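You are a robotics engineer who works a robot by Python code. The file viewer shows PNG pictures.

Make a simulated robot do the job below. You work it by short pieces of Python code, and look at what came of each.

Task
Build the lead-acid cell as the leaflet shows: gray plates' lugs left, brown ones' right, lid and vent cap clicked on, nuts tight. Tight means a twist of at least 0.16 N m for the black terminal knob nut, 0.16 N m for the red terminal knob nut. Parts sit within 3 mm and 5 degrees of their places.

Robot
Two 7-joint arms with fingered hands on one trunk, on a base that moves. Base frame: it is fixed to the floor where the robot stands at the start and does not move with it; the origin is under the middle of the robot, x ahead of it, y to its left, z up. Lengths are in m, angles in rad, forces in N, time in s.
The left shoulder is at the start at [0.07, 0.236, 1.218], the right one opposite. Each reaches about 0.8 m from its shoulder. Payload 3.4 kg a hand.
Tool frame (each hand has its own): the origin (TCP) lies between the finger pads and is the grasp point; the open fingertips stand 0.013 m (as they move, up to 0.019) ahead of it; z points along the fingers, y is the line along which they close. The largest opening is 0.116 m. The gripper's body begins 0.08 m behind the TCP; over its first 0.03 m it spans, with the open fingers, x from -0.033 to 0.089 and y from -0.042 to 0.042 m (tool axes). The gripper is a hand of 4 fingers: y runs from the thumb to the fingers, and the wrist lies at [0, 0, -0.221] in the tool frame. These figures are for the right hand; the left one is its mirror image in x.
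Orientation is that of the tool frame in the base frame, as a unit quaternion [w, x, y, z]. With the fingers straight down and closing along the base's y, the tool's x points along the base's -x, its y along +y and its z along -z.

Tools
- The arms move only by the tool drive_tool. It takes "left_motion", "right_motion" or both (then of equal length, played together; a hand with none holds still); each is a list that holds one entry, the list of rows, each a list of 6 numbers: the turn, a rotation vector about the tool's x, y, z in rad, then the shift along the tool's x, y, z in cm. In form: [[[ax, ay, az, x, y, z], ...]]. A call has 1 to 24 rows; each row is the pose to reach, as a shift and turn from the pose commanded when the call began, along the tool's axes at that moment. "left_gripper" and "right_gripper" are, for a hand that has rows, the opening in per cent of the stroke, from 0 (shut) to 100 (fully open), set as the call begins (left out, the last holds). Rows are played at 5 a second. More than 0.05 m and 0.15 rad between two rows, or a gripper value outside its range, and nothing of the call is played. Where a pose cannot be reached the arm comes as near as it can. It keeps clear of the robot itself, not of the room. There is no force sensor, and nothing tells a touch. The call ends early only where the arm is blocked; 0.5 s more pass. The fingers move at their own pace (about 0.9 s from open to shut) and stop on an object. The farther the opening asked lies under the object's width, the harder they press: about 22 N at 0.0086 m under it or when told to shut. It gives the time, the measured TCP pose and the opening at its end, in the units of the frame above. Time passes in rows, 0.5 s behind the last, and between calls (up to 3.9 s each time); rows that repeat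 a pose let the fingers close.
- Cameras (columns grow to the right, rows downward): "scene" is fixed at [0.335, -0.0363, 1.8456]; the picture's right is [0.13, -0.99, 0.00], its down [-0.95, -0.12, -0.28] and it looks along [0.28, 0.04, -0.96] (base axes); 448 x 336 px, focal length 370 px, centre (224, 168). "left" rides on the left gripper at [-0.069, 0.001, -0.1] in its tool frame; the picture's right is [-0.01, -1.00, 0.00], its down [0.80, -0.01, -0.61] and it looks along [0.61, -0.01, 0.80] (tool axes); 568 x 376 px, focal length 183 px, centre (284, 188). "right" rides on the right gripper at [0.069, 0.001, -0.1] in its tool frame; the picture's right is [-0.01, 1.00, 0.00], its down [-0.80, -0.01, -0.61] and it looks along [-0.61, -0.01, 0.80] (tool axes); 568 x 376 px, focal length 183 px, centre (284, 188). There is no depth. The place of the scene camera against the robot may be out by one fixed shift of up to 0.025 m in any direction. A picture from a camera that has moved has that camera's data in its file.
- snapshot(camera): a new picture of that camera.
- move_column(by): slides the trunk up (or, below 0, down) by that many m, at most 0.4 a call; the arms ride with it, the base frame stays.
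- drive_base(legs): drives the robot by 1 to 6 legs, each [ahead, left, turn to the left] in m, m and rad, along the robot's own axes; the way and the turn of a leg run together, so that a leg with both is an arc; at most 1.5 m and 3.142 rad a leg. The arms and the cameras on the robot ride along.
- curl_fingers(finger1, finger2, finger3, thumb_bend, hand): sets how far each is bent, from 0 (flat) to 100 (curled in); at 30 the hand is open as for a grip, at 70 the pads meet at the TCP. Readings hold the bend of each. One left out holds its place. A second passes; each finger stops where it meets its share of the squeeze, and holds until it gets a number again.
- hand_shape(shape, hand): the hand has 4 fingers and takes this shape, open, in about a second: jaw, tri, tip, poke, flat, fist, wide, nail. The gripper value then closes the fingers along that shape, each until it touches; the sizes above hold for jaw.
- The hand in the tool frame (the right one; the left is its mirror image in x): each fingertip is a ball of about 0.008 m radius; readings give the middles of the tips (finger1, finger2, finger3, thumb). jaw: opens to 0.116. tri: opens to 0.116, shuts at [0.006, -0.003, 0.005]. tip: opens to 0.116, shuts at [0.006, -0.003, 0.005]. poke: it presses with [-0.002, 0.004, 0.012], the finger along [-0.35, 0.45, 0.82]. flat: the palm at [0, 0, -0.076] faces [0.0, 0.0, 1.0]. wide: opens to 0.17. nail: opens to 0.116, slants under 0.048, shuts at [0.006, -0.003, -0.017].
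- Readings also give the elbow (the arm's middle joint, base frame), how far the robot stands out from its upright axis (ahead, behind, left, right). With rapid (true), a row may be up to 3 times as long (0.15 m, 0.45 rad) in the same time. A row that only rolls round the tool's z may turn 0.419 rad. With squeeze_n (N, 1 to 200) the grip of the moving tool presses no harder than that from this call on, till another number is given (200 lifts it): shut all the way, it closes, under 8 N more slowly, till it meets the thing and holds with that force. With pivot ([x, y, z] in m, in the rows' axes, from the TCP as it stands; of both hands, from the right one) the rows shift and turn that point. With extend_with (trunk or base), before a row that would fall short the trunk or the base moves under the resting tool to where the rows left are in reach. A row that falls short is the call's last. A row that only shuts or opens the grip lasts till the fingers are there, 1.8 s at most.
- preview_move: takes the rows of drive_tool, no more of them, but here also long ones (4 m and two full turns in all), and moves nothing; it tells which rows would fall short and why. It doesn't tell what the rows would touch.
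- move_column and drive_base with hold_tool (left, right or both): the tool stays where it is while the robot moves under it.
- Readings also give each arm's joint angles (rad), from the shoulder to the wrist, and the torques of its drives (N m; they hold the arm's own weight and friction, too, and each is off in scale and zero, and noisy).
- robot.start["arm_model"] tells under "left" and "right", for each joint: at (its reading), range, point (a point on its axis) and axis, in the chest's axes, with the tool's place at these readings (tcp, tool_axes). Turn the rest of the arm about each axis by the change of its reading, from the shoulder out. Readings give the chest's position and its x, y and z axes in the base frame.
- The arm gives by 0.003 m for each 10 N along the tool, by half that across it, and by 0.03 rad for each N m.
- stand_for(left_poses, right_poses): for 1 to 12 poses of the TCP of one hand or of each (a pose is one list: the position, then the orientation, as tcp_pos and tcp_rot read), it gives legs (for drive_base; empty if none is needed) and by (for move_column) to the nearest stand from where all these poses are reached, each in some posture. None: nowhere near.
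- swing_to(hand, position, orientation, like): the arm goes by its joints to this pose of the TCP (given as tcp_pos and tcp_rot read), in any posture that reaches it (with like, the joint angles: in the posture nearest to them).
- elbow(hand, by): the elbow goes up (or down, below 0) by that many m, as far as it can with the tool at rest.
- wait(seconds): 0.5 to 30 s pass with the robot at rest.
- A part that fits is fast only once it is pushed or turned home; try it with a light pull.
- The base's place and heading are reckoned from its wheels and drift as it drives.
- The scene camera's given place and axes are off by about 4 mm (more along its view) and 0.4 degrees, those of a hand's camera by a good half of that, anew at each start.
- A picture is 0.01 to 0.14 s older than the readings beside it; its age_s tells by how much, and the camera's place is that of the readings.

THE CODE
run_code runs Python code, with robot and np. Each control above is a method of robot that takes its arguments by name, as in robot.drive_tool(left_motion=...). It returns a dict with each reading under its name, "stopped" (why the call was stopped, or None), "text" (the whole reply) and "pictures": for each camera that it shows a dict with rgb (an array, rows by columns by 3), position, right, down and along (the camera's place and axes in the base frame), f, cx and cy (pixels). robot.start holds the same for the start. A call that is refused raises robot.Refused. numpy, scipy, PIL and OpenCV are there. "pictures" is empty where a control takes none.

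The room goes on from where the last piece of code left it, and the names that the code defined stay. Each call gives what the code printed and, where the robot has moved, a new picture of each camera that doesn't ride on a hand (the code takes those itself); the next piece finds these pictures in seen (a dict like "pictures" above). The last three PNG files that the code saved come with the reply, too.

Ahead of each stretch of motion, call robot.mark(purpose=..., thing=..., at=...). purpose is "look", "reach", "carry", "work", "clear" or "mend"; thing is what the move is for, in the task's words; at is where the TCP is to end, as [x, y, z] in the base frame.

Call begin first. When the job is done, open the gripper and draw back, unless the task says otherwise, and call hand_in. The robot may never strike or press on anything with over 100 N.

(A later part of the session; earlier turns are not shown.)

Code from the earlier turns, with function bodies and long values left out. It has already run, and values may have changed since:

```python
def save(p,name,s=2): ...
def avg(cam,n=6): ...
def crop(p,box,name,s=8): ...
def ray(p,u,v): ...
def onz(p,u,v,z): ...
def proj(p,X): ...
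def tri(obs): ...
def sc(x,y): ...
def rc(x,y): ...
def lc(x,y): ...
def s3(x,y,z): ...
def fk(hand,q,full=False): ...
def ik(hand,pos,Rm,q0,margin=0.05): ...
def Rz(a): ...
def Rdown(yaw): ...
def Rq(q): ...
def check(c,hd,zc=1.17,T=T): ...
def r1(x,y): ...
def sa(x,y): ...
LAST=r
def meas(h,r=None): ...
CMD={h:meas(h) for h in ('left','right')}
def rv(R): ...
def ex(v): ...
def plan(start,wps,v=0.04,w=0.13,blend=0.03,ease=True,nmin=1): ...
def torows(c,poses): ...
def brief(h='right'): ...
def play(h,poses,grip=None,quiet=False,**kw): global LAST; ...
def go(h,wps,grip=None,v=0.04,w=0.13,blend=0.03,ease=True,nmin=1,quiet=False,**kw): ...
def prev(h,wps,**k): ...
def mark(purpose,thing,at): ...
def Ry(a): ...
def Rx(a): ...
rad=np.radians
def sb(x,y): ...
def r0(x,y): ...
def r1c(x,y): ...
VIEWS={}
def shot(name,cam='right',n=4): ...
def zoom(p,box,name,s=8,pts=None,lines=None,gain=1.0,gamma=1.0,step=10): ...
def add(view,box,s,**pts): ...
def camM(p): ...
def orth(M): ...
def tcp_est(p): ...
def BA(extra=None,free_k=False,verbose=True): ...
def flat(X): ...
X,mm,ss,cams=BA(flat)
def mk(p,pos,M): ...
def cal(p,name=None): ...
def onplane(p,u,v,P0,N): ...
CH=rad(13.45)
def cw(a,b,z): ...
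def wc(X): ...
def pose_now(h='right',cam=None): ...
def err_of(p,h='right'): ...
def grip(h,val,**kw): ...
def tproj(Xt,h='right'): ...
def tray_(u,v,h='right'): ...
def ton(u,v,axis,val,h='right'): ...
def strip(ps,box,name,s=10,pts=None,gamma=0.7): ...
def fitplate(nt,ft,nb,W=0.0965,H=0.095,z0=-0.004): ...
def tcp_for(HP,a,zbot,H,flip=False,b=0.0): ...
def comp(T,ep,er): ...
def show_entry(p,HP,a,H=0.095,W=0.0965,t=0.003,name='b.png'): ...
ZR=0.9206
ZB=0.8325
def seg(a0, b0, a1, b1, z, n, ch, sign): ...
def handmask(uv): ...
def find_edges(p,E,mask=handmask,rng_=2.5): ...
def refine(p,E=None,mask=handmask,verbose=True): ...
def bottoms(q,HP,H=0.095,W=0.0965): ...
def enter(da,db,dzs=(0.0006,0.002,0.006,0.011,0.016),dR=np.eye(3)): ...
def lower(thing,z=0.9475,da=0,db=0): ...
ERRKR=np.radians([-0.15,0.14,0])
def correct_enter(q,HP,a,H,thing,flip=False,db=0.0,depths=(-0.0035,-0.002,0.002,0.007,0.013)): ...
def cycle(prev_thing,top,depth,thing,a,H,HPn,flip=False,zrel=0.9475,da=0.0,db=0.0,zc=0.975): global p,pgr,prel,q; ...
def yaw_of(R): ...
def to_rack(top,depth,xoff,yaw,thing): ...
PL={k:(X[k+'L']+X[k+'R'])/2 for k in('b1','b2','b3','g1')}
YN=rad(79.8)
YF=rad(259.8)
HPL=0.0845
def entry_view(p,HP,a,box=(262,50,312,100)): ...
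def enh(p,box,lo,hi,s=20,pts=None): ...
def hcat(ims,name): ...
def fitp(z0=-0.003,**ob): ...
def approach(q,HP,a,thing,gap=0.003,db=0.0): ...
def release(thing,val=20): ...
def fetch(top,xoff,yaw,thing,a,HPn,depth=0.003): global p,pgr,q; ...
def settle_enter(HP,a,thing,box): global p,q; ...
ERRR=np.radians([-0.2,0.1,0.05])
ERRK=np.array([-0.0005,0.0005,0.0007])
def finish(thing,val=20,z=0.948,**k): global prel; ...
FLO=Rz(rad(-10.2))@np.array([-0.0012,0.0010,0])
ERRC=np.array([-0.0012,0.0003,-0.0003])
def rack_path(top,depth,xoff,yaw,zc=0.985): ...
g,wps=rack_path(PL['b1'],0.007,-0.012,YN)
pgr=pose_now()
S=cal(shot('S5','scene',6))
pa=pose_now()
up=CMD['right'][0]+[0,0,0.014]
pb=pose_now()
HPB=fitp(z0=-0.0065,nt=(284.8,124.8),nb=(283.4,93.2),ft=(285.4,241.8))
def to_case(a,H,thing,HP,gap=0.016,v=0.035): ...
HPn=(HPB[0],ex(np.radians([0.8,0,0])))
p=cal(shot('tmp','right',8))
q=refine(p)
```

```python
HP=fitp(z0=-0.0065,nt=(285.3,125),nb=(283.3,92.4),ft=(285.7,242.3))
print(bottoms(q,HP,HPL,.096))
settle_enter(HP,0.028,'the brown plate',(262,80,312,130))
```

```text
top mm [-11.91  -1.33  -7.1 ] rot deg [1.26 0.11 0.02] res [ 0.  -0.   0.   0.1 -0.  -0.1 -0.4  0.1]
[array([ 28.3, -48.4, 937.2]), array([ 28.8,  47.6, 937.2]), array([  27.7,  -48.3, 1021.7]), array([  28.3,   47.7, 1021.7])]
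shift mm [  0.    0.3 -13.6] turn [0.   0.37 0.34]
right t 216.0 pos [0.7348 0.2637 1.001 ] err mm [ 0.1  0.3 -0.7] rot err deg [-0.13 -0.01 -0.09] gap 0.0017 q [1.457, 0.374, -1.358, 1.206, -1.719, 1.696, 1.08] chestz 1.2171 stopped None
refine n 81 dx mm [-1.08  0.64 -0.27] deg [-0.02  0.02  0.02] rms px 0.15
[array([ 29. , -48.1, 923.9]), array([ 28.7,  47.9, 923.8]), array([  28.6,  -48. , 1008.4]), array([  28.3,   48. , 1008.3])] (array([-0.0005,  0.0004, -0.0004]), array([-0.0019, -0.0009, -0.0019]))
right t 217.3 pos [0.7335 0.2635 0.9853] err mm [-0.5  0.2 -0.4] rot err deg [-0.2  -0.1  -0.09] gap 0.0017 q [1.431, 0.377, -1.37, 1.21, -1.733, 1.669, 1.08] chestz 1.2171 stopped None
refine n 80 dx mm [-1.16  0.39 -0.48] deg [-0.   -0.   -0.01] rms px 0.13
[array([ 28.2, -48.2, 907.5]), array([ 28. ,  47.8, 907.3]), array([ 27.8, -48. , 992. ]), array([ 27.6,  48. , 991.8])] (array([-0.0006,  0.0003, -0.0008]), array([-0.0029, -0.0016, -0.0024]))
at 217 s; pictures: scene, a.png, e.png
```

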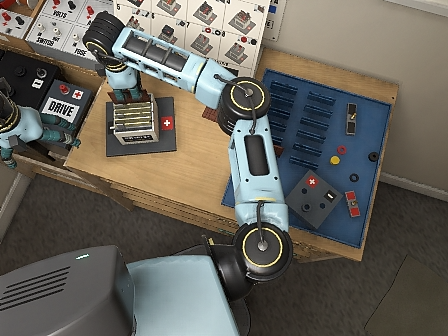

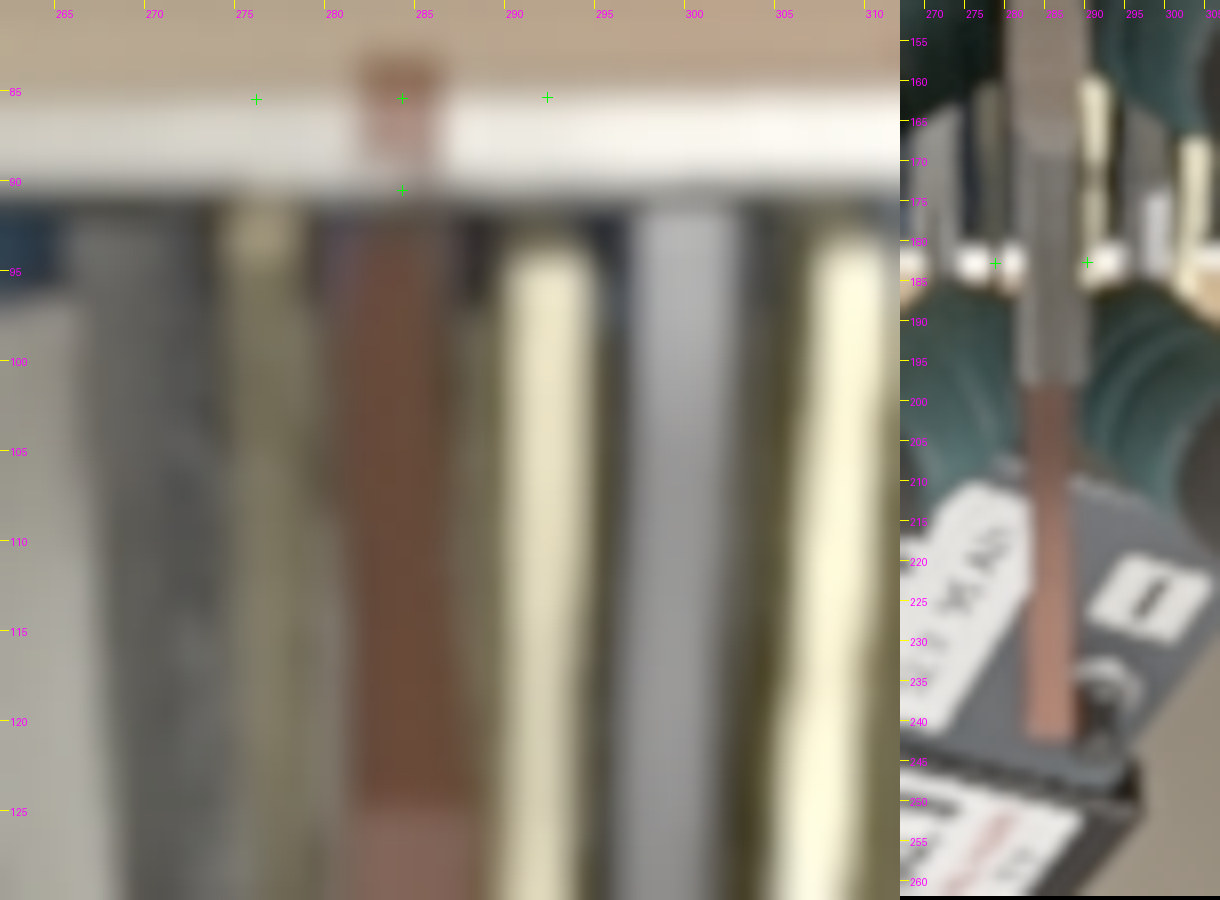

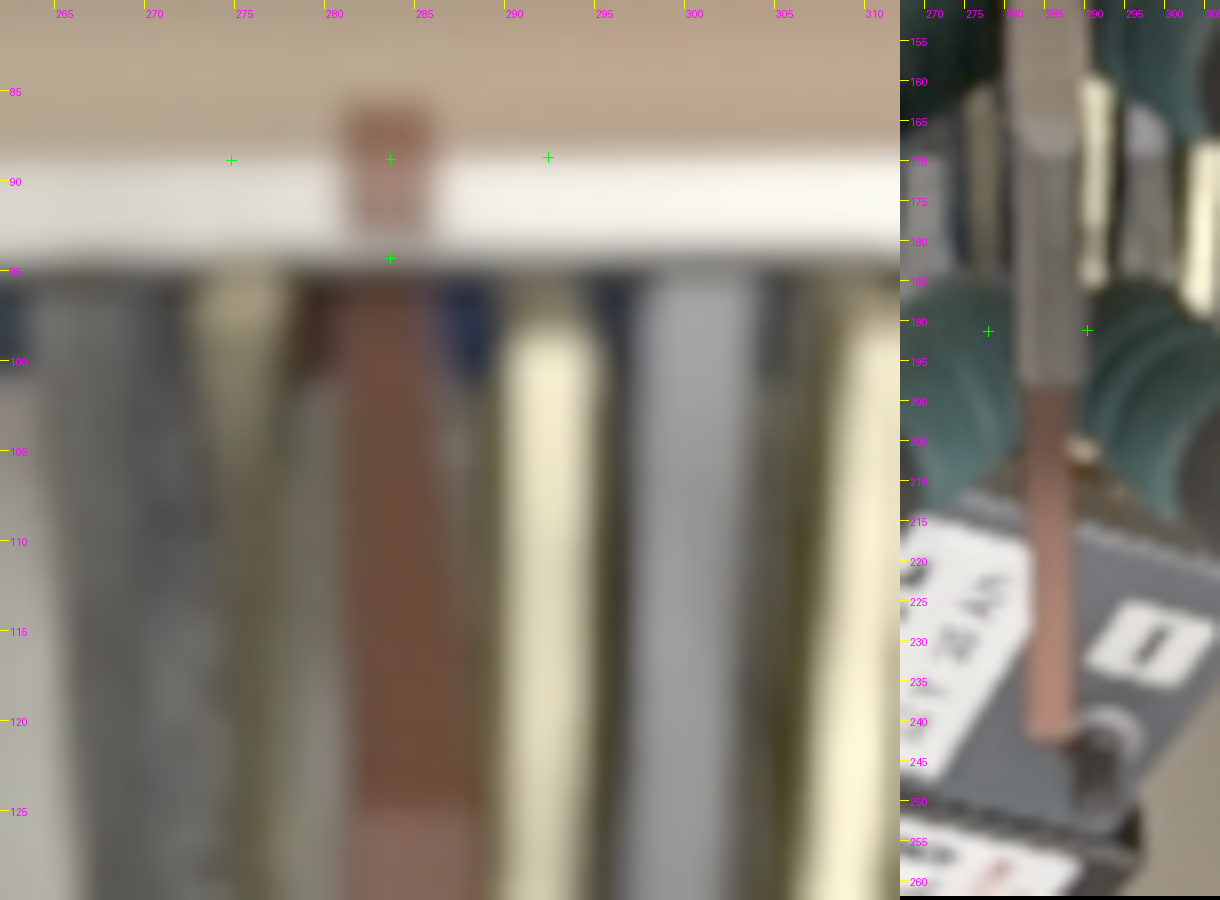

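```python
finish('the brown plate')
ok,g=to_rack(PL['b2']+FLO,0.007,-0.012,YF,'the second brown plate')
pgr=pose_now();e=pgr['te'][0]-g;print(e)
if ok and np.abs(e).max()<0.003:
    mark('work','grip the second brown plate',CMD['right'][0])
    grip('right',0);print(LAST['right_fingertips'])
    pa=pose_now()
    up=CMD['right'][0]+[0,0,0.014]
    mark('carry','the second brown plate',up)
    go('right',[(up,CMD['right'][1])],v=0.008);print(LAST['right_fingertips'])
    pb=pose_now()
    hcat([enh(x,(255,85,320,255),0,200,5.5) for x in(pgr,pa,pb)],'a.png')
```

```text
right t 218.8 pos [0.7327 0.2641 0.9478] err mm [-1.3  0.8 -0.2] rot err deg [-0.13 -0.01 -0.26] gap 0.0017 q [1.372, 0.375, -1.398, 1.201, -1.766, 1.599, 1.077] chestz 1.2171 stopped None
right t 227.6 pos [ 0.6737 -0.0837  0.9039] err mm [-2.3 -0.2  0.7] rot err deg [-0.06  0.21  0.06] gap 0.0231 q [1.107, 1.651, -1.436, 2.176, -1.731, 1.279, -1.908] chestz 1.2175 stopped None
[-0.0019 -0.0002  0.0001]
right t 229.3 pos [ 0.6739 -0.0837  0.9035] err mm [-2.1 -0.2  0.3] rot err deg [-0.06  0.21  0.06] gap 0.0003 q [1.107, 1.649, -1.436, 2.176, -1.733, 1.278, -1.906] chestz 1.2169 stopped None
[[0.0199, 0.0087, 0.0042], [-0.0184, 0.0087, 0.0042], [-0.0186, -0.0061, 0.0041], [0.0191, -0.0067, 0.0047]]
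right t 230.6 pos [ 0.6741 -0.0837  0.9163] err mm [-1.9 -0.2 -0.9] rot err deg [0.01 0.13 0.06] gap 0.0007 q [1.124, 1.663, -1.408, 2.189, -1.705, 1.314, -1.913] chestz 1.2169 stopped None
[[0.0188, 0.0078, 0.0041], [-0.0196, 0.0079, 0.0042], [-0.0186, -0.0061, 0.0041], [0.0191, -0.0067, 0.0047]]
at 231 s; pictures: scene, r.png, a.png
```

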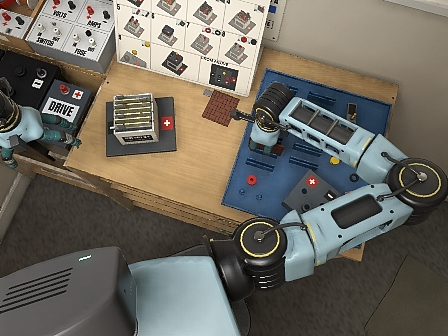

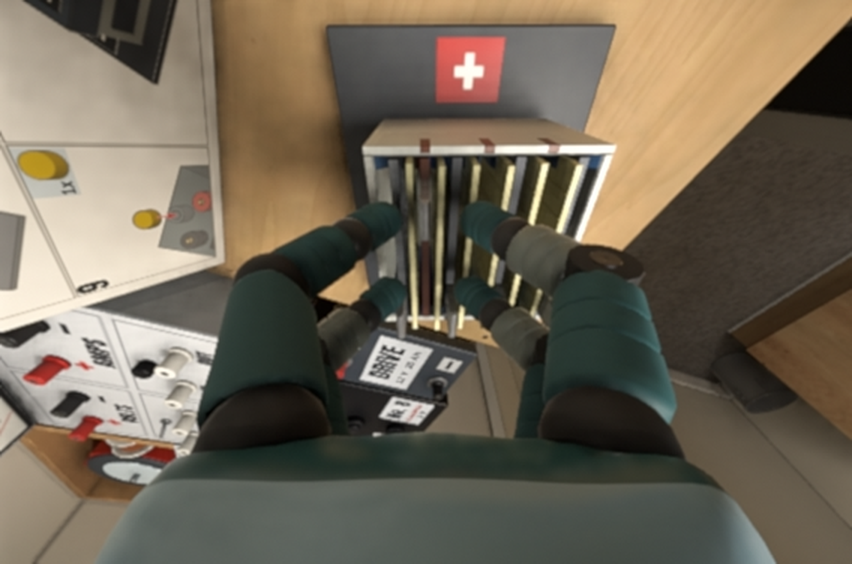

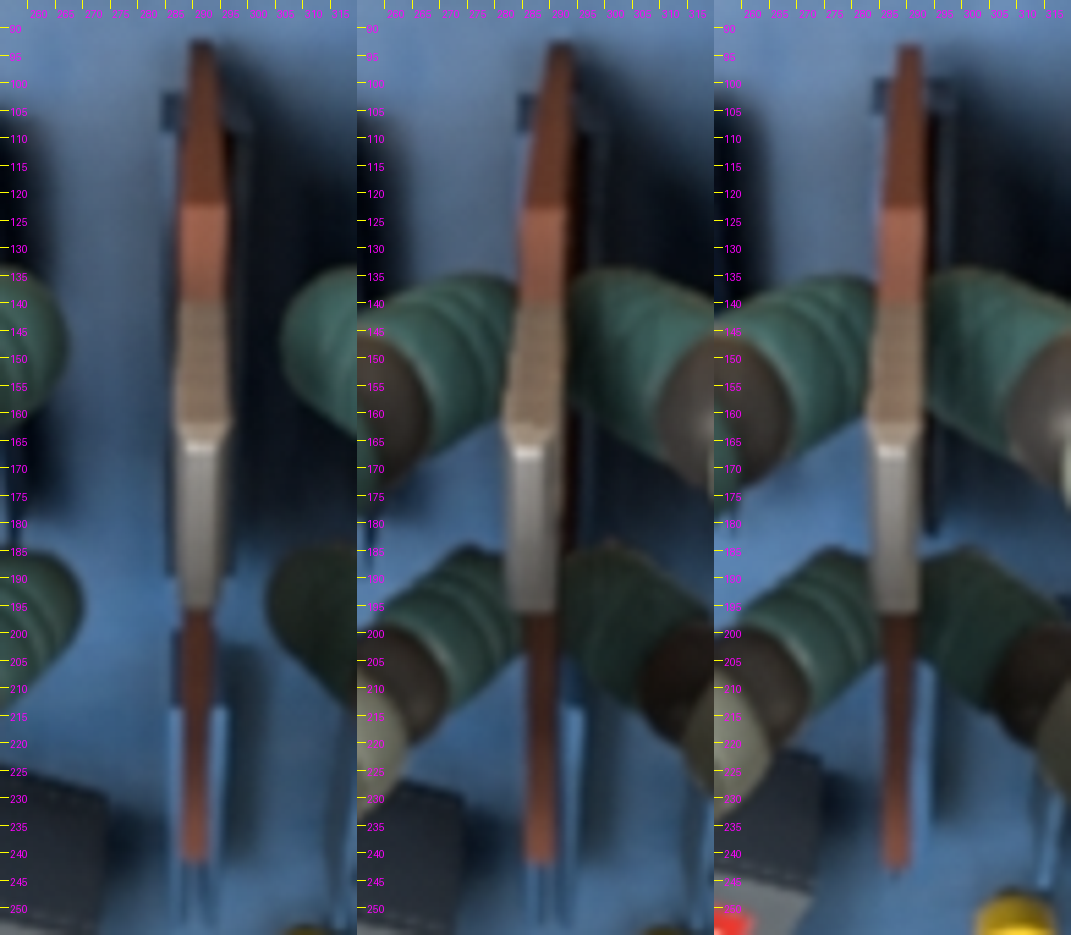

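```python
HPB=fitp(z0=-0.007,nt=(289,123),nb=(290.5,93.2),ft=(288,243))
HPn=(HPB[0],ex(np.radians([0.0,0,0])))
to_case(0.0,HPL,'the second brown plate',HPn);print(LAST['right_fingertips'])
p=cal(shot('tmp','right',8));q=refine(p);print(bottoms(q,HPn,HPL,.096),err_of(q))
entry_view(q,HPn,0.0,(262,80,312,130))
```

```text
top mm [-11.05   0.54  -7.56] rot deg [-1.73 -0.88  0.01] res [ 0.   0.1 -0.  -0.2 -0.  -0.1 -0.4 -1. ]
right t 238.0 pos [0.7082 0.259  1.014 ] err mm [-1.2  0.8  0.2] rot err deg [-0.2  0.1 -0. ] gap 0.0008 q [1.457, 0.428, -1.354, 1.374, -1.707, 1.712, 1.199] chestz 1.2204 stopped None
[[0.0188, 0.0078, 0.0041], [-0.0196, 0.0079, 0.0042], [-0.0186, -0.0061, 0.0041], [0.0191, -0.0048, 0.0041]]
refine n 83 dx mm [-1.15  0.02 -1.08] deg [-0.06  0.03 -0.05] rms px 0.12
[array([ -0.9, -46.9, 936.4]), array([ -0.7,  49.1, 936.5]), array([  -0.9,  -47. , 1020.9]), array([  -0.6,   49. , 1021. ])] (array([-0.0022,  0.0011, -0.0005]), array([-0.0026,  0.0028, -0.0018]))
at 238 s; pictures: scene, e.png
```

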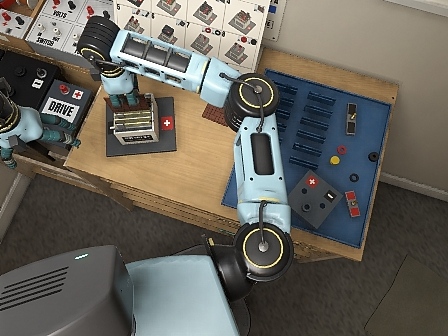

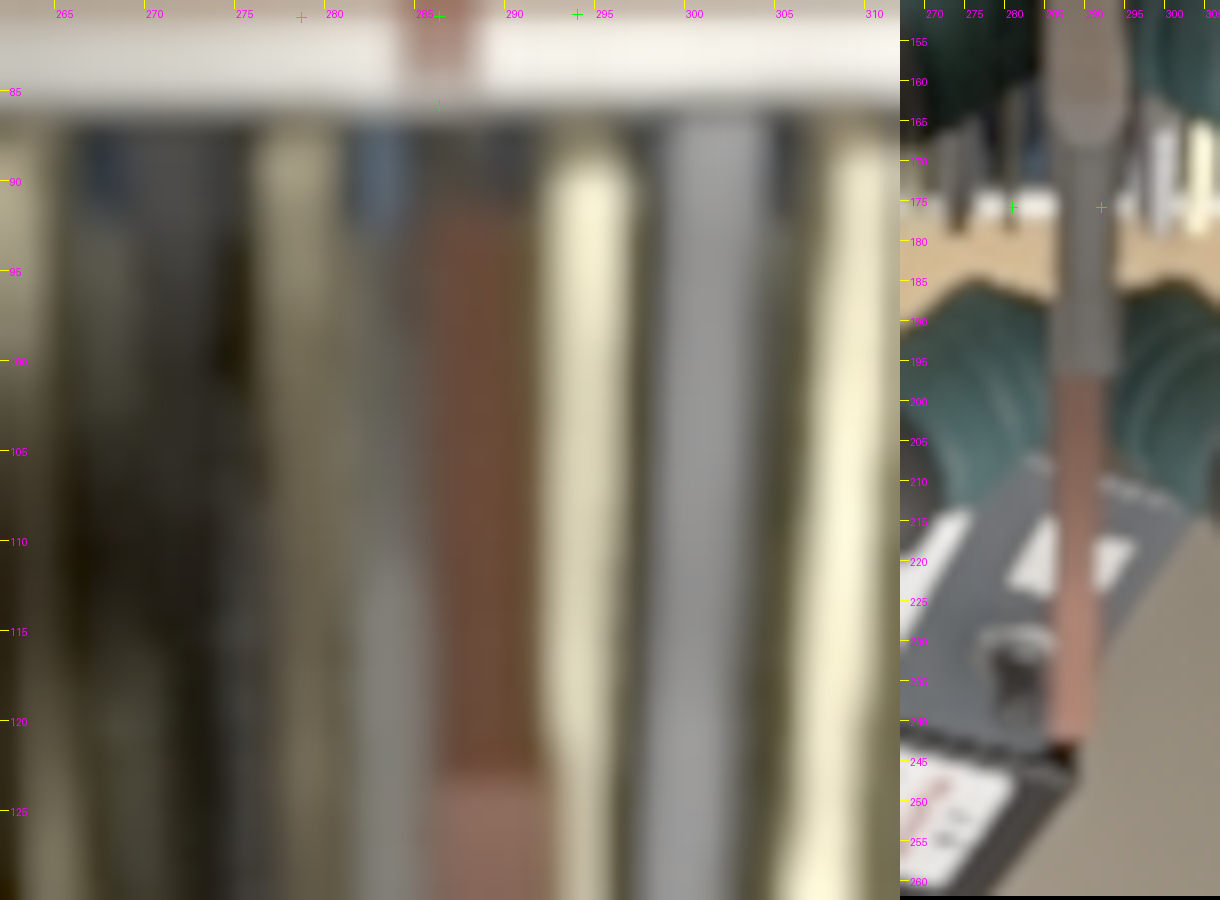

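```python
HP=fitp(z0=-0.0073,nt=(290.4,123.2),nb=(288.2,91.5),ft=(288.3,242.6))
print(bottoms(q,HP,HPL,.096))
settle_enter(HP,0.0,'the second brown plate',(262,80,312,130))
```

```text
top mm [-10.78   1.    -8.02] rot deg [ 0.1  -0.1   0.28] res [ 0.   0.   0.   0.1  0.  -0.1 -0.5 -0.1]
[array([ -1.5, -47. , 936.8]), array([ -0.8,  49. , 937. ]), array([  -1.6,  -47.2, 1021.3]), array([  -0.8,   48.7, 1021.5])]
shift mm [  1.3  -0.8 -13.3] turn [-0.16  0.06  0.43]
right t 239.8 pos [0.7084 0.2594 1.0006] err mm [-2.4  1.7  0. ] rot err deg [-0.05  0.24 -0.11] gap 0.0008 q [1.438, 0.429, -1.365, 1.37, -1.721, 1.691, 1.183] chestz 1.2204 stopped None
refine n 81 dx mm [-1.16 -0.1  -0.34] deg [-0.03 -0.03  0.03] rms px 0.28
[array([ -0.2, -47.9, 924.2]), array([ -0.3,  48.1, 924.4]), array([  -0.2,  -48.1, 1008.7]), array([  -0.3,   47.9, 1008.9])] (array([-0.0024,  0.001 ,  0.0002]), array([-0.0007,  0.0032, -0.0007]))
right t 241.4 pos [0.7091 0.2586 0.984 ] err mm [-1.9  0.9 -0.6] rot err deg [-0.14  0.31 -0.11] gap 0.0008 q [1.412, 0.431, -1.379, 1.365, -1.737, 1.66, 1.178] chestz 1.2204 stopped None
refine n 79 dx mm [ 0.14 -0.56 -0.18] deg [ 0.05 -0.03  0.05] rms px 0.09
[array([  0.9, -48.8, 907.4]), array([  0.8,  47.2, 907.7]), array([  1. , -49.1, 991.9]), array([  0.9,  46.9, 992.2])] (array([-0.0012,  0.0004, -0.0005]), array([-0.0001,  0.0048, -0.0009]))
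at 241 s; pictures: scene, a.png, e.png
```

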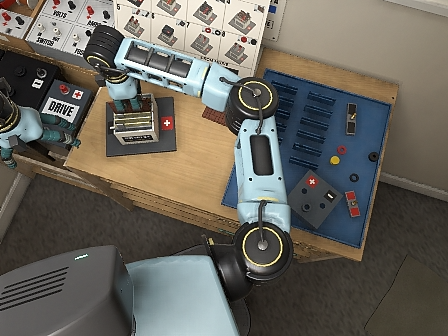

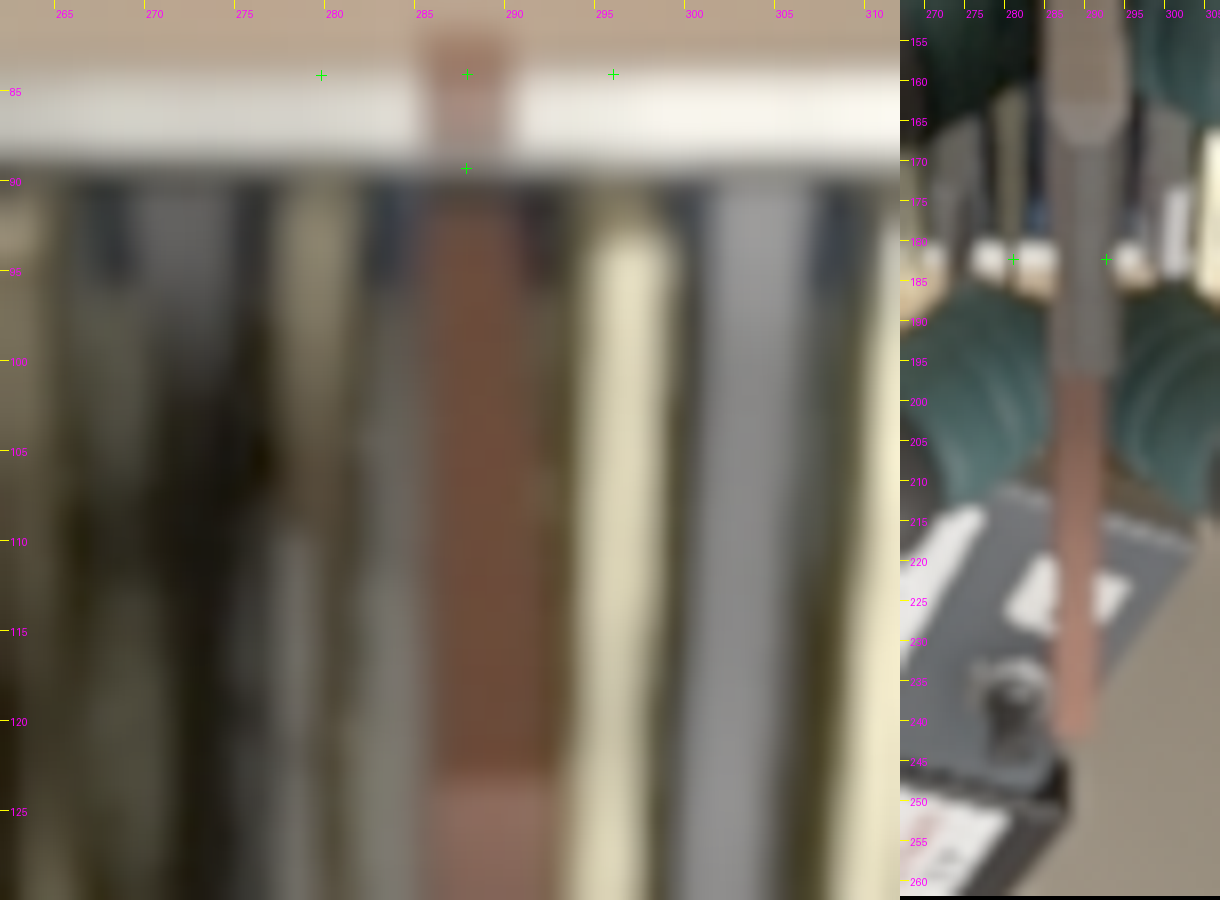

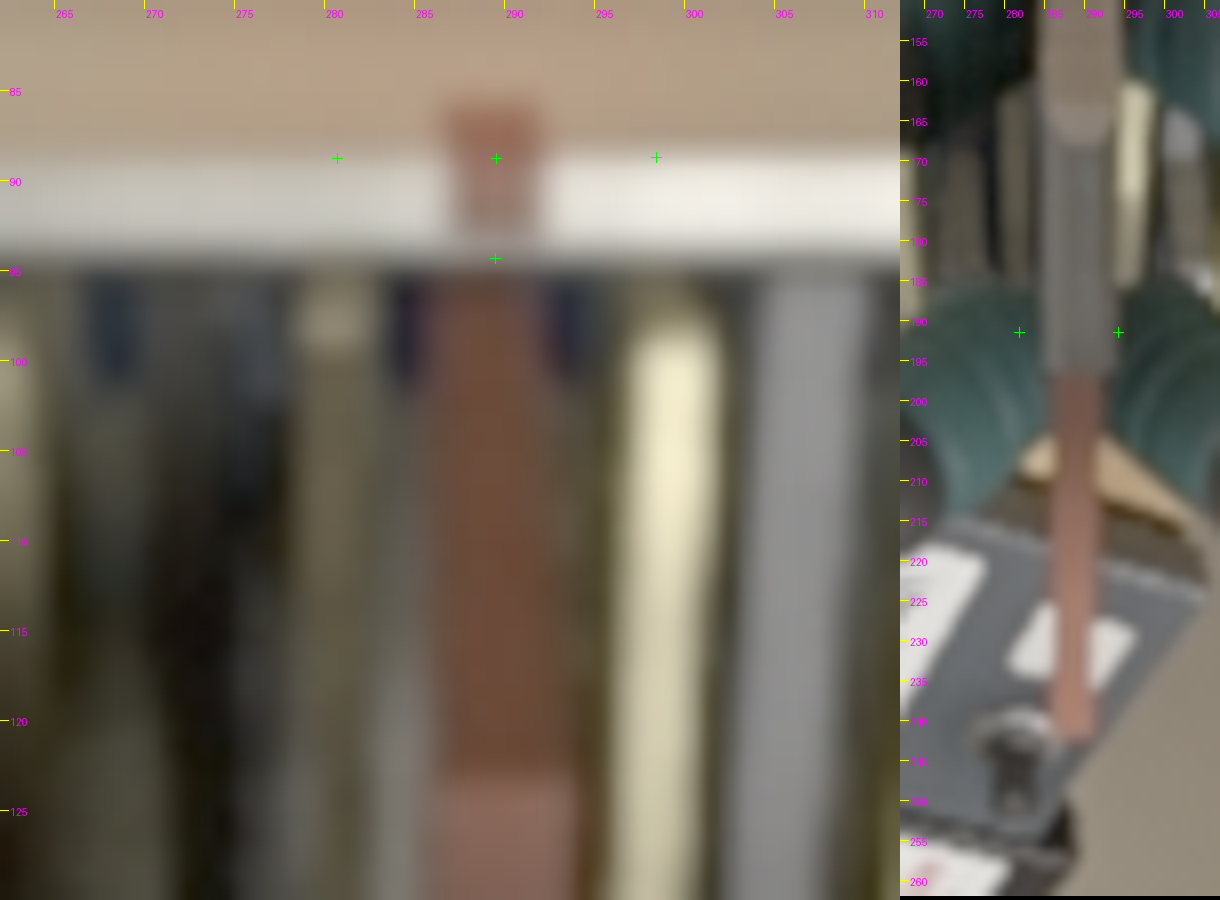

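```python
finish('the second brown plate',val=9,z=0.949,da=-0.0006,db=0.0006)
S=cal(VIEWS['S5'])
NT=Rz(rad(-9.87));ZT=0.8203
def nt_(X): return NT.T@np.array(X)
def tn(n,t,z): return NT@np.array([n,t,z])
cs=np.array([onz(S,u,v,0.825) for u,v in [(214.3,89),(240,99.3),(227.8,127),(201.7,116.3)]]);print(cs,[nt_(c) for c in cs])
PC=cs.mean(0);d=(cs[0]-cs[3]+cs[1]-cs[2]);PYAW=np.arctan2(d[1],d[0]);print(PC,nt_(PC),np.degrees(PYAW),np.linalg.norm(d)/2,np.linalg.norm(cs[0]-cs[1]+cs[3]-cs[2])/2)
print('lug',[nt_(onz(S,u,v,0.825)) for u,v in[(205.7,88.7),(203,94.8)]],'leaflet',nt_(onz(S,247.5,97.3,.82)),nt_(onz(S,185,80.5,.82)))
print('base plate',[nt_(cw(a,b,ZB)) for a,b in[(-.084,-.0995),(.084,-.0995),(-.084,.0995)]],'tray',nt_(onz(S,664/3,612/3,.83)),nt_(onz(S,800/3,206/3,.83)),'edge',nt_(X['tabFL']),nt_(X['tabFR']))
```

```text
right t 242.9 pos [0.7082 0.2581 0.9497] err mm [-2.1 -0.   0.7] rot err deg [ 0.02  0.33 -0.11] gap 0.0008 q [1.358, 0.431, -1.41, 1.356, -1.775, 1.595, 1.171] chestz 1.2204 stopped None
[[ 0.8575  0.0744  0.825 ]
 [ 0.8346 -0.007   0.825 ]
 [ 0.7407  0.0171  0.825 ]
 [ 0.7635  0.0981  0.825 ]] [array([0.8321, 0.2203, 0.825 ]), array([0.8234, 0.1362, 0.825 ]), array([0.7268, 0.1438, 0.825 ]), array([0.7354, 0.2276, 0.825 ])]
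[0.7991 0.0457 0.825 ] [0.7794 0.182  0.825 ] -14.265052944503175 0.09694179898303189 0.08436606909515967
lug [array([0.8249, 0.2453, 0.825 ]), array([0.8031, 0.2465, 0.825 ])] leaflet [0.8393 0.1171 0.82  ] [0.8342 0.3155 0.82  ]
base plate [array([0.6108, 0.2614, 0.8325]), array([0.7651, 0.3279, 0.8325]), array([0.532 , 0.4441, 0.8325])] tray [0.5025 0.0909 0.83  ] [0.9452 0.0885 0.83  ] edge [0.4737 0.5485 0.8202] [ 0.4737 -0.3105  0.8203]
at 244 s; pictures: scene, r.png
```

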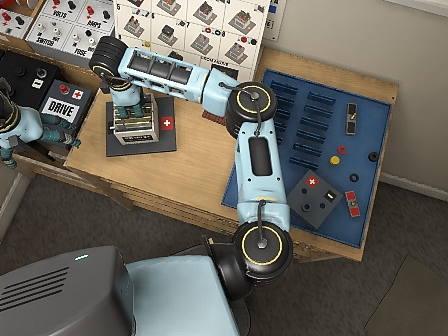

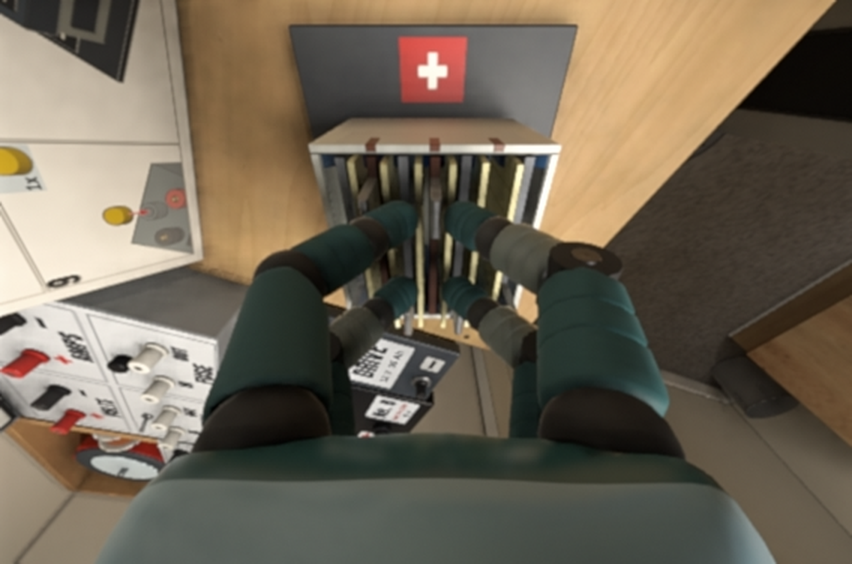

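```python
YT=rad(-9.87)
Rp=Rdown(PYAW);gp=np.r_[(PC+Rp[:,0]*0.012)[:2],0.8338]
p0,R0_=CMD['right']
w1=[(np.r_[p0[:2],0.985],R0_,0.02),(np.array([0.745,0.13,0.985]),Rdown(rad(40))),(gp+[0,0,0.09],Rp),(gp+[0,0,0.025],Rp,0.02)]
def platepose(n,t,yaw,z=0.8338):
    R=Rdown(yaw);return (tn(n,t,z)+R[:,0]*0.012,R)
w2=[platepose(0.755,0.182,PYAW),platepose(0.70,0.18,rad(35)),platepose(0.645,0.178,YT+np.pi/2),platepose(0.491,0.19,YT+np.pi/2)]
prev('right',w1+[(gp,Rp)]+w2)
# left
RH=np.stack([NT@[0,-1,0],[0,0,-1],NT@[1,0,0]],1)
gl=tn(0.455,0.202,0.8227)
print(CMD['left'],RH)
def leftpath():
    p0,R0_=CMD['left']
    return [(tn(0.40,0.33,1.0),R0_@ex(rv(R0_.T@RH)*0.55)),(gl-NT@[0.06,0,0],RH)]
piv=tn(0.533,0.202,0.8227)
arc=[(piv+NT@ex([0,rad(a),0])@np.array([-0.078,0,0]),NT@ex([0,rad(a),0])@NT.T@RH) for a in(30,60,90)]
print(arc[-1])
RL=Rdown(CH-np.pi/2)
fin=[(arc[-1][0]+[0,0,0.14],arc[-1][1]),(np.array([0.62,0.19,1.045]),Rdown(0)),(cw(-0.028,-0.012,1.04),RL),(cw(-0.028,-0.012,0.95),RL)]
prev('left',leftpath()+[(gl,RH)]+arc)
prev('left',leftpath()+[(gl,RH)]+arc+fin)
```

```text
24 every row is in reach
right fingertips at the last pose, as now bent (base frame): [[0.497, 0.075, 0.829], [0.503, 0.112, 0.829], [0.529, 0.108, 0.829], [0.522, 0.07, 0.829]]
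(array([0.5283, 0.378 , 1.1137]), array([[-0.874 , -0.4859, -0.0019],
       [-0.4859,  0.874 , -0.0005],
       [ 0.0019,  0.0005, -1.    ]])) [[-0.1714  0.      0.9852]
 [-0.9852  0.     -0.1714]
 [ 0.     -1.      0.    ]]
(array([0.5597, 0.1076, 0.9007]), array([[-0.1714, -0.9852,  0.    ],
       [-0.9852,  0.1714, -0.    ],
       [-0.    , -0.    , -1.    ]]))
24 left hand would fall short: row 6, 7, 8, 9, 10, 11, 12, 13, 14, 15, 16, 17 (row 6: joint 4 at its end (1 is at the shoulder); short by 0.024 m and 0.122 rad; another posture of the arm reaches the last pose; with extend_with the robot looks for a place from which the rows are in reach)
left fingertips at the last pose, as now bent (base frame): [[0.496, 0.137, 0.896], [0.489, 0.1, 0.896], [0.619, 0.077, 0.896], [0.626, 0.114, 0.896]]
24 left hand would fall short: row 4, 5, 6, 7, 8, 9, 10, 17, 18, 19, 20, 21, 22, 23, 24 (row 4: joint 4 at its end (1 is at the shoulder); short by 0.027 m and 0.14 rad; no clear posture reaches the last pose from here; it does with the base 0.1 m ahead and 0.0 to the left; it does with the tool turned by [0.052, -0.262, 0.0] rad about the base axes; with extend_with the robot looks for a place from which the rows are in reach)
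left fingertips at the last pose, as now bent (base frame): [[0.747, 0.247, 0.946], [0.738, 0.284, 0.946], [0.61, 0.253, 0.945], [0.619, 0.217, 0.945]]
at 244 s; pictures: scene
```

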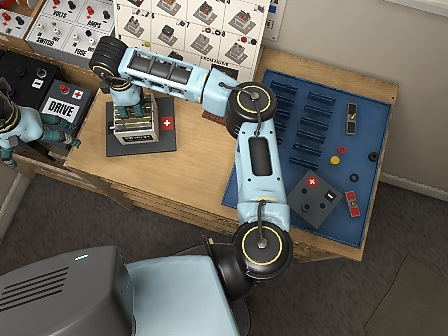

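```python
mark('mend','the fallen brown plate',w1[-1][0])
poses=plan(CMD['right'],w1,v=0.04,w=0.14,blend=0.016)
k=next(i for i,(pp_,_) in enumerate(poses) if pp_[2]>0.98)
play('right',poses[:k+1],quiet=True);play('right',poses[k+1:],grip=90)
p=cal(shot('R7'));print(err_of(p),LAST['right_fingertips']);save(p,'a.png',2.5)
```

```text
right t 250.2 pos [0.7858 0.0478 0.8591] err mm [-1.6 -0.8  0.3] rot err deg [ 0.04  0.34 -0.1 ] gap 0.104 q [1.108, 0.981, -1.353, 1.511, -1.813, 1.388, 2.85] chestz 1.2168 stopped None
(array([-0.0022, -0.    , -0.    ]), array([ 0.0009,  0.0047, -0.0014])) [[0.0188, 0.0596, 0.0051], [-0.0199, 0.0598, 0.0052], [-0.0192, -0.0598, 0.005], [0.0191, -0.0601, 0.0039]]
at 250 s; pictures: scene, a.png
```

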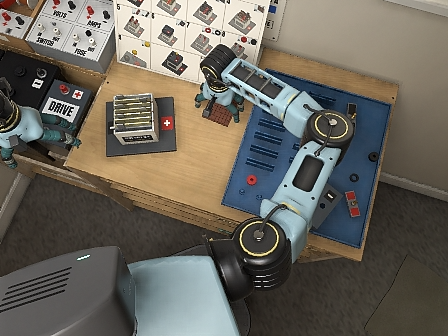

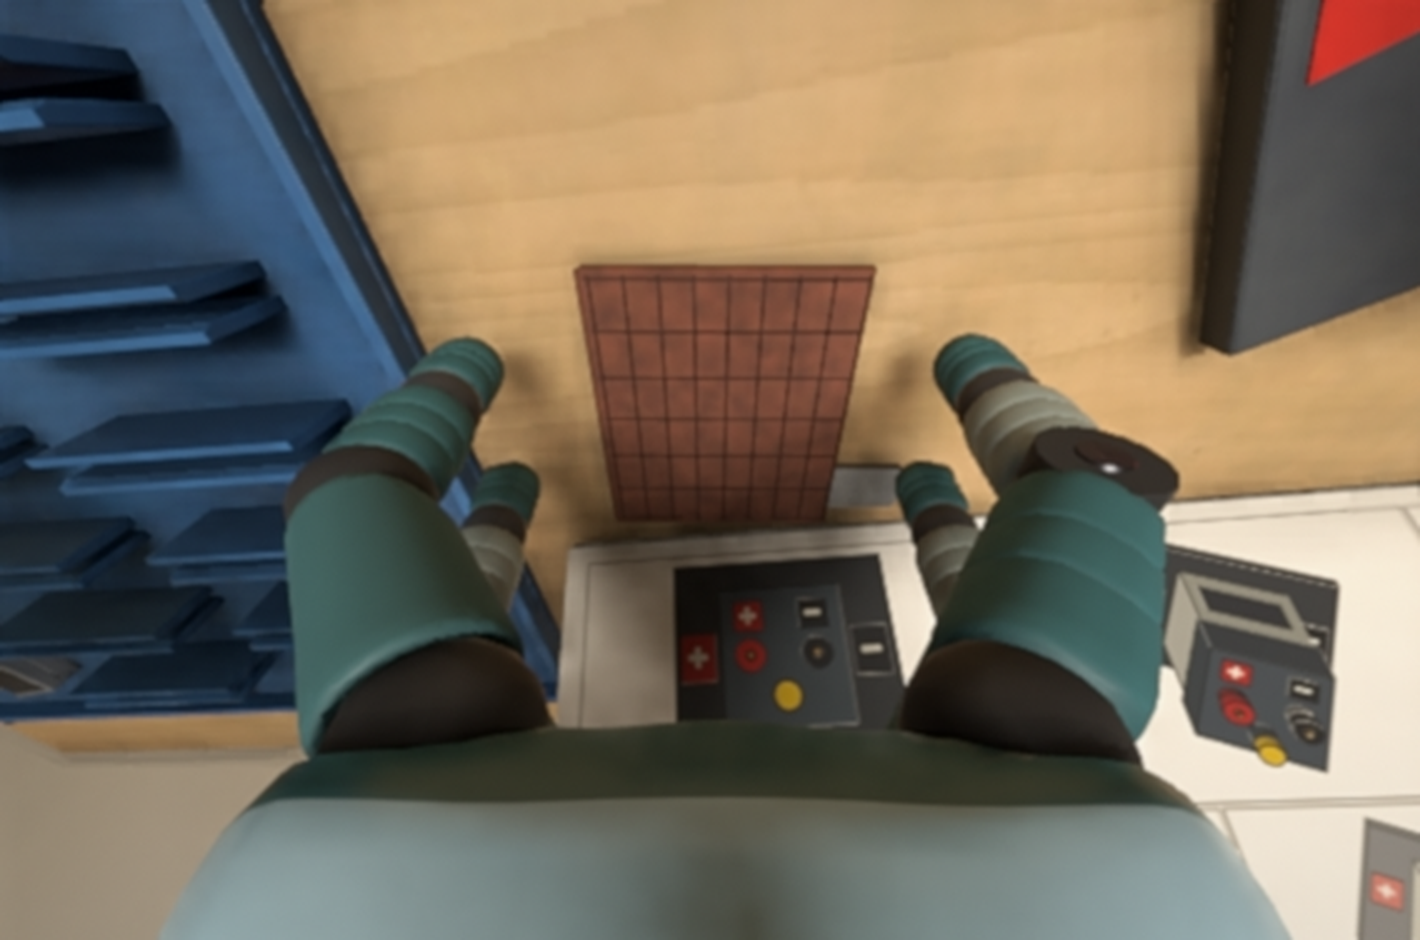

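```python
cs=np.array([onz(p,x/2.5,y/2.5,0.825) for x,y in [(826,521),(617,520),(577,276),(874,277)]])
PC=cs.mean(0);d=(cs[0]-cs[3]+cs[1]-cs[2]);PYAW=np.arctan2(d[1],d[0]);print(PC,np.degrees(PYAW),np.linalg.norm(d)/2,np.linalg.norm(cs[0]-cs[1]+cs[3]-cs[2])/2)
print('thick',onplane(p,725/2.5,265/2.5,cs[2],np.array([np.cos(PYAW),np.sin(PYAW),0])))
Rp=Rdown(PYAW);gp=np.r_[(PC+Rp[:,0]*0.013)[:2],0.8334]
ep,er=err_of(p);G=comp((gp,Rp),ep*[0.7,0.7,0],er)
mark('mend','the fallen brown plate',gp)
go('right',[G],v=0.008)
print(LAST['right_joint torques'])
grip('right',0,squeeze_n=6)
print(LAST['right_fingertips'],LAST['right_joint torques'])
p=pose_now();print(p['te'][0]);save(p,'a.png',2.5)
```

```text
[0.799  0.0469 0.825 ] -14.629578989221496 0.09245288932404658 0.0828453781255805
thick [0.7541 0.0587 0.8128]
right t 251.8 pos [0.7862 0.0493 0.8338] err mm [-1.7 -0.9  0.4] rot err deg [0.03 0.16 0.3 ] gap 0.104 q [1.072, 0.949, -1.368, 1.464, -1.84, 1.333, 2.843] chestz 1.2168 stopped None
[13.34, 3.66, 5.99, 1.98, -0.05, 0.13, 0.03]
right t 253.7 pos [0.7848 0.0494 0.8342] err mm [-3.1 -0.8  0.8] rot err deg [-0.08  0.17  0.3 ] gap 0.066 q [1.073, 0.949, -1.367, 1.464, -1.838, 1.337, 2.843] chestz 1.2172 stopped None
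[[0.0199, 0.0458, 0.0047], [-0.0186, 0.0449, 0.0046], [-0.0194, -0.041, 0.0052], [0.0192, -0.038, 0.0045]] [13.27, 1.88, 5.27, 1.36, 0.11, -0.15, -0.03]
[0.7846 0.0497 0.8348]
at 254 s; pictures: scene, a.png
```

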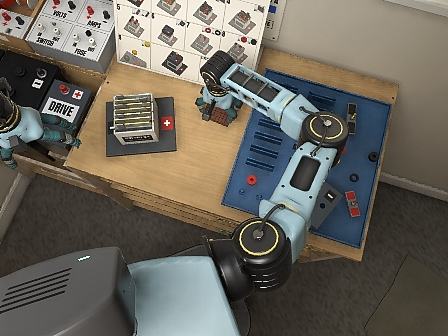

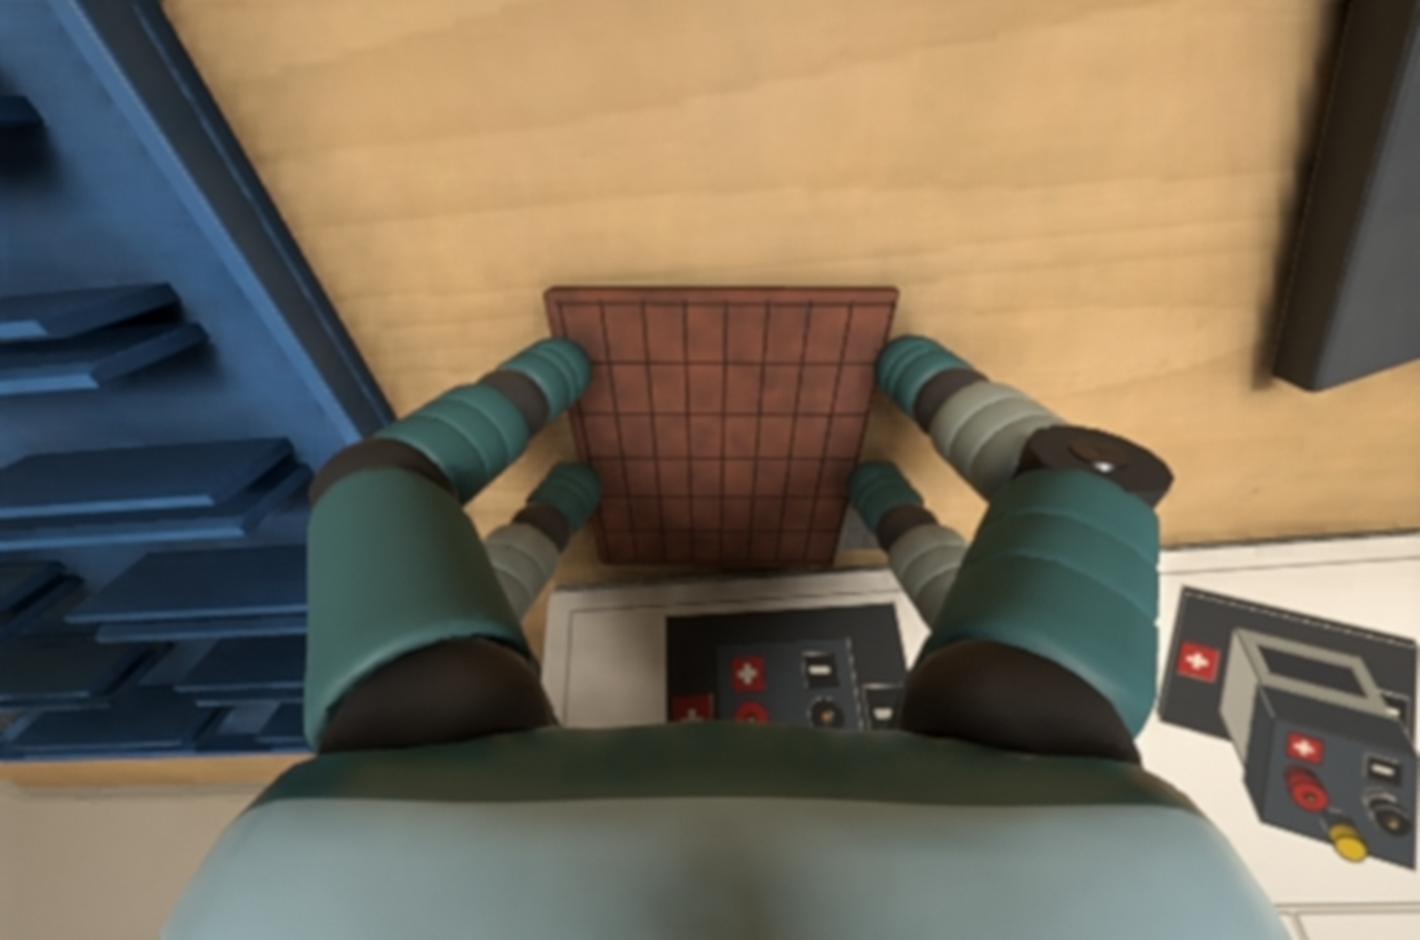

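```python
p7=cal(VIEWS['R7'])
zoom(p7,(220,95,360,220),'a.png',9,step=5);zoom(p,(205,105,370,240),'b.png',8,step=5)
for z in(0.825,0.823,0.821):
    for P_,pts in((p7,[(826,521),(617,520),(576,271),(875,272)]),(p,[(834,564),(603,564),(545,294),(898,293)])):
        c=np.array([onz(P_,x/2.5,y/2.5,z) for x,y in pts]);print(z,np.round([np.linalg.norm(c[i]-c[(i+1)%4])*1e3 for i in range(4)],1),c.mean(0))
print(p['te'][0],p7['te'][0])
```

```text
0.825 [83.3 93.8 82.4 93.7] [0.7983 0.047  0.825 ]
0.825 [82.3 93.9 81.9 93.5] [0.7963 0.0469 0.825 ]
0.823 [84.6 95.2 83.6 95.1] [0.7995 0.0468 0.823 ]
0.823 [83.8 95.6 83.4 95.2] [0.7977 0.0466 0.823 ]
0.821 [85.8 96.6 84.9 96.5] [0.8006 0.0465 0.821 ]
0.821 [85.3 97.4 84.9 96.9] [0.7991 0.0463 0.821 ]
[0.7846 0.0497 0.8348] [0.7853 0.0486 0.8588]
at 254 s; pictures: a.png, b.png
```

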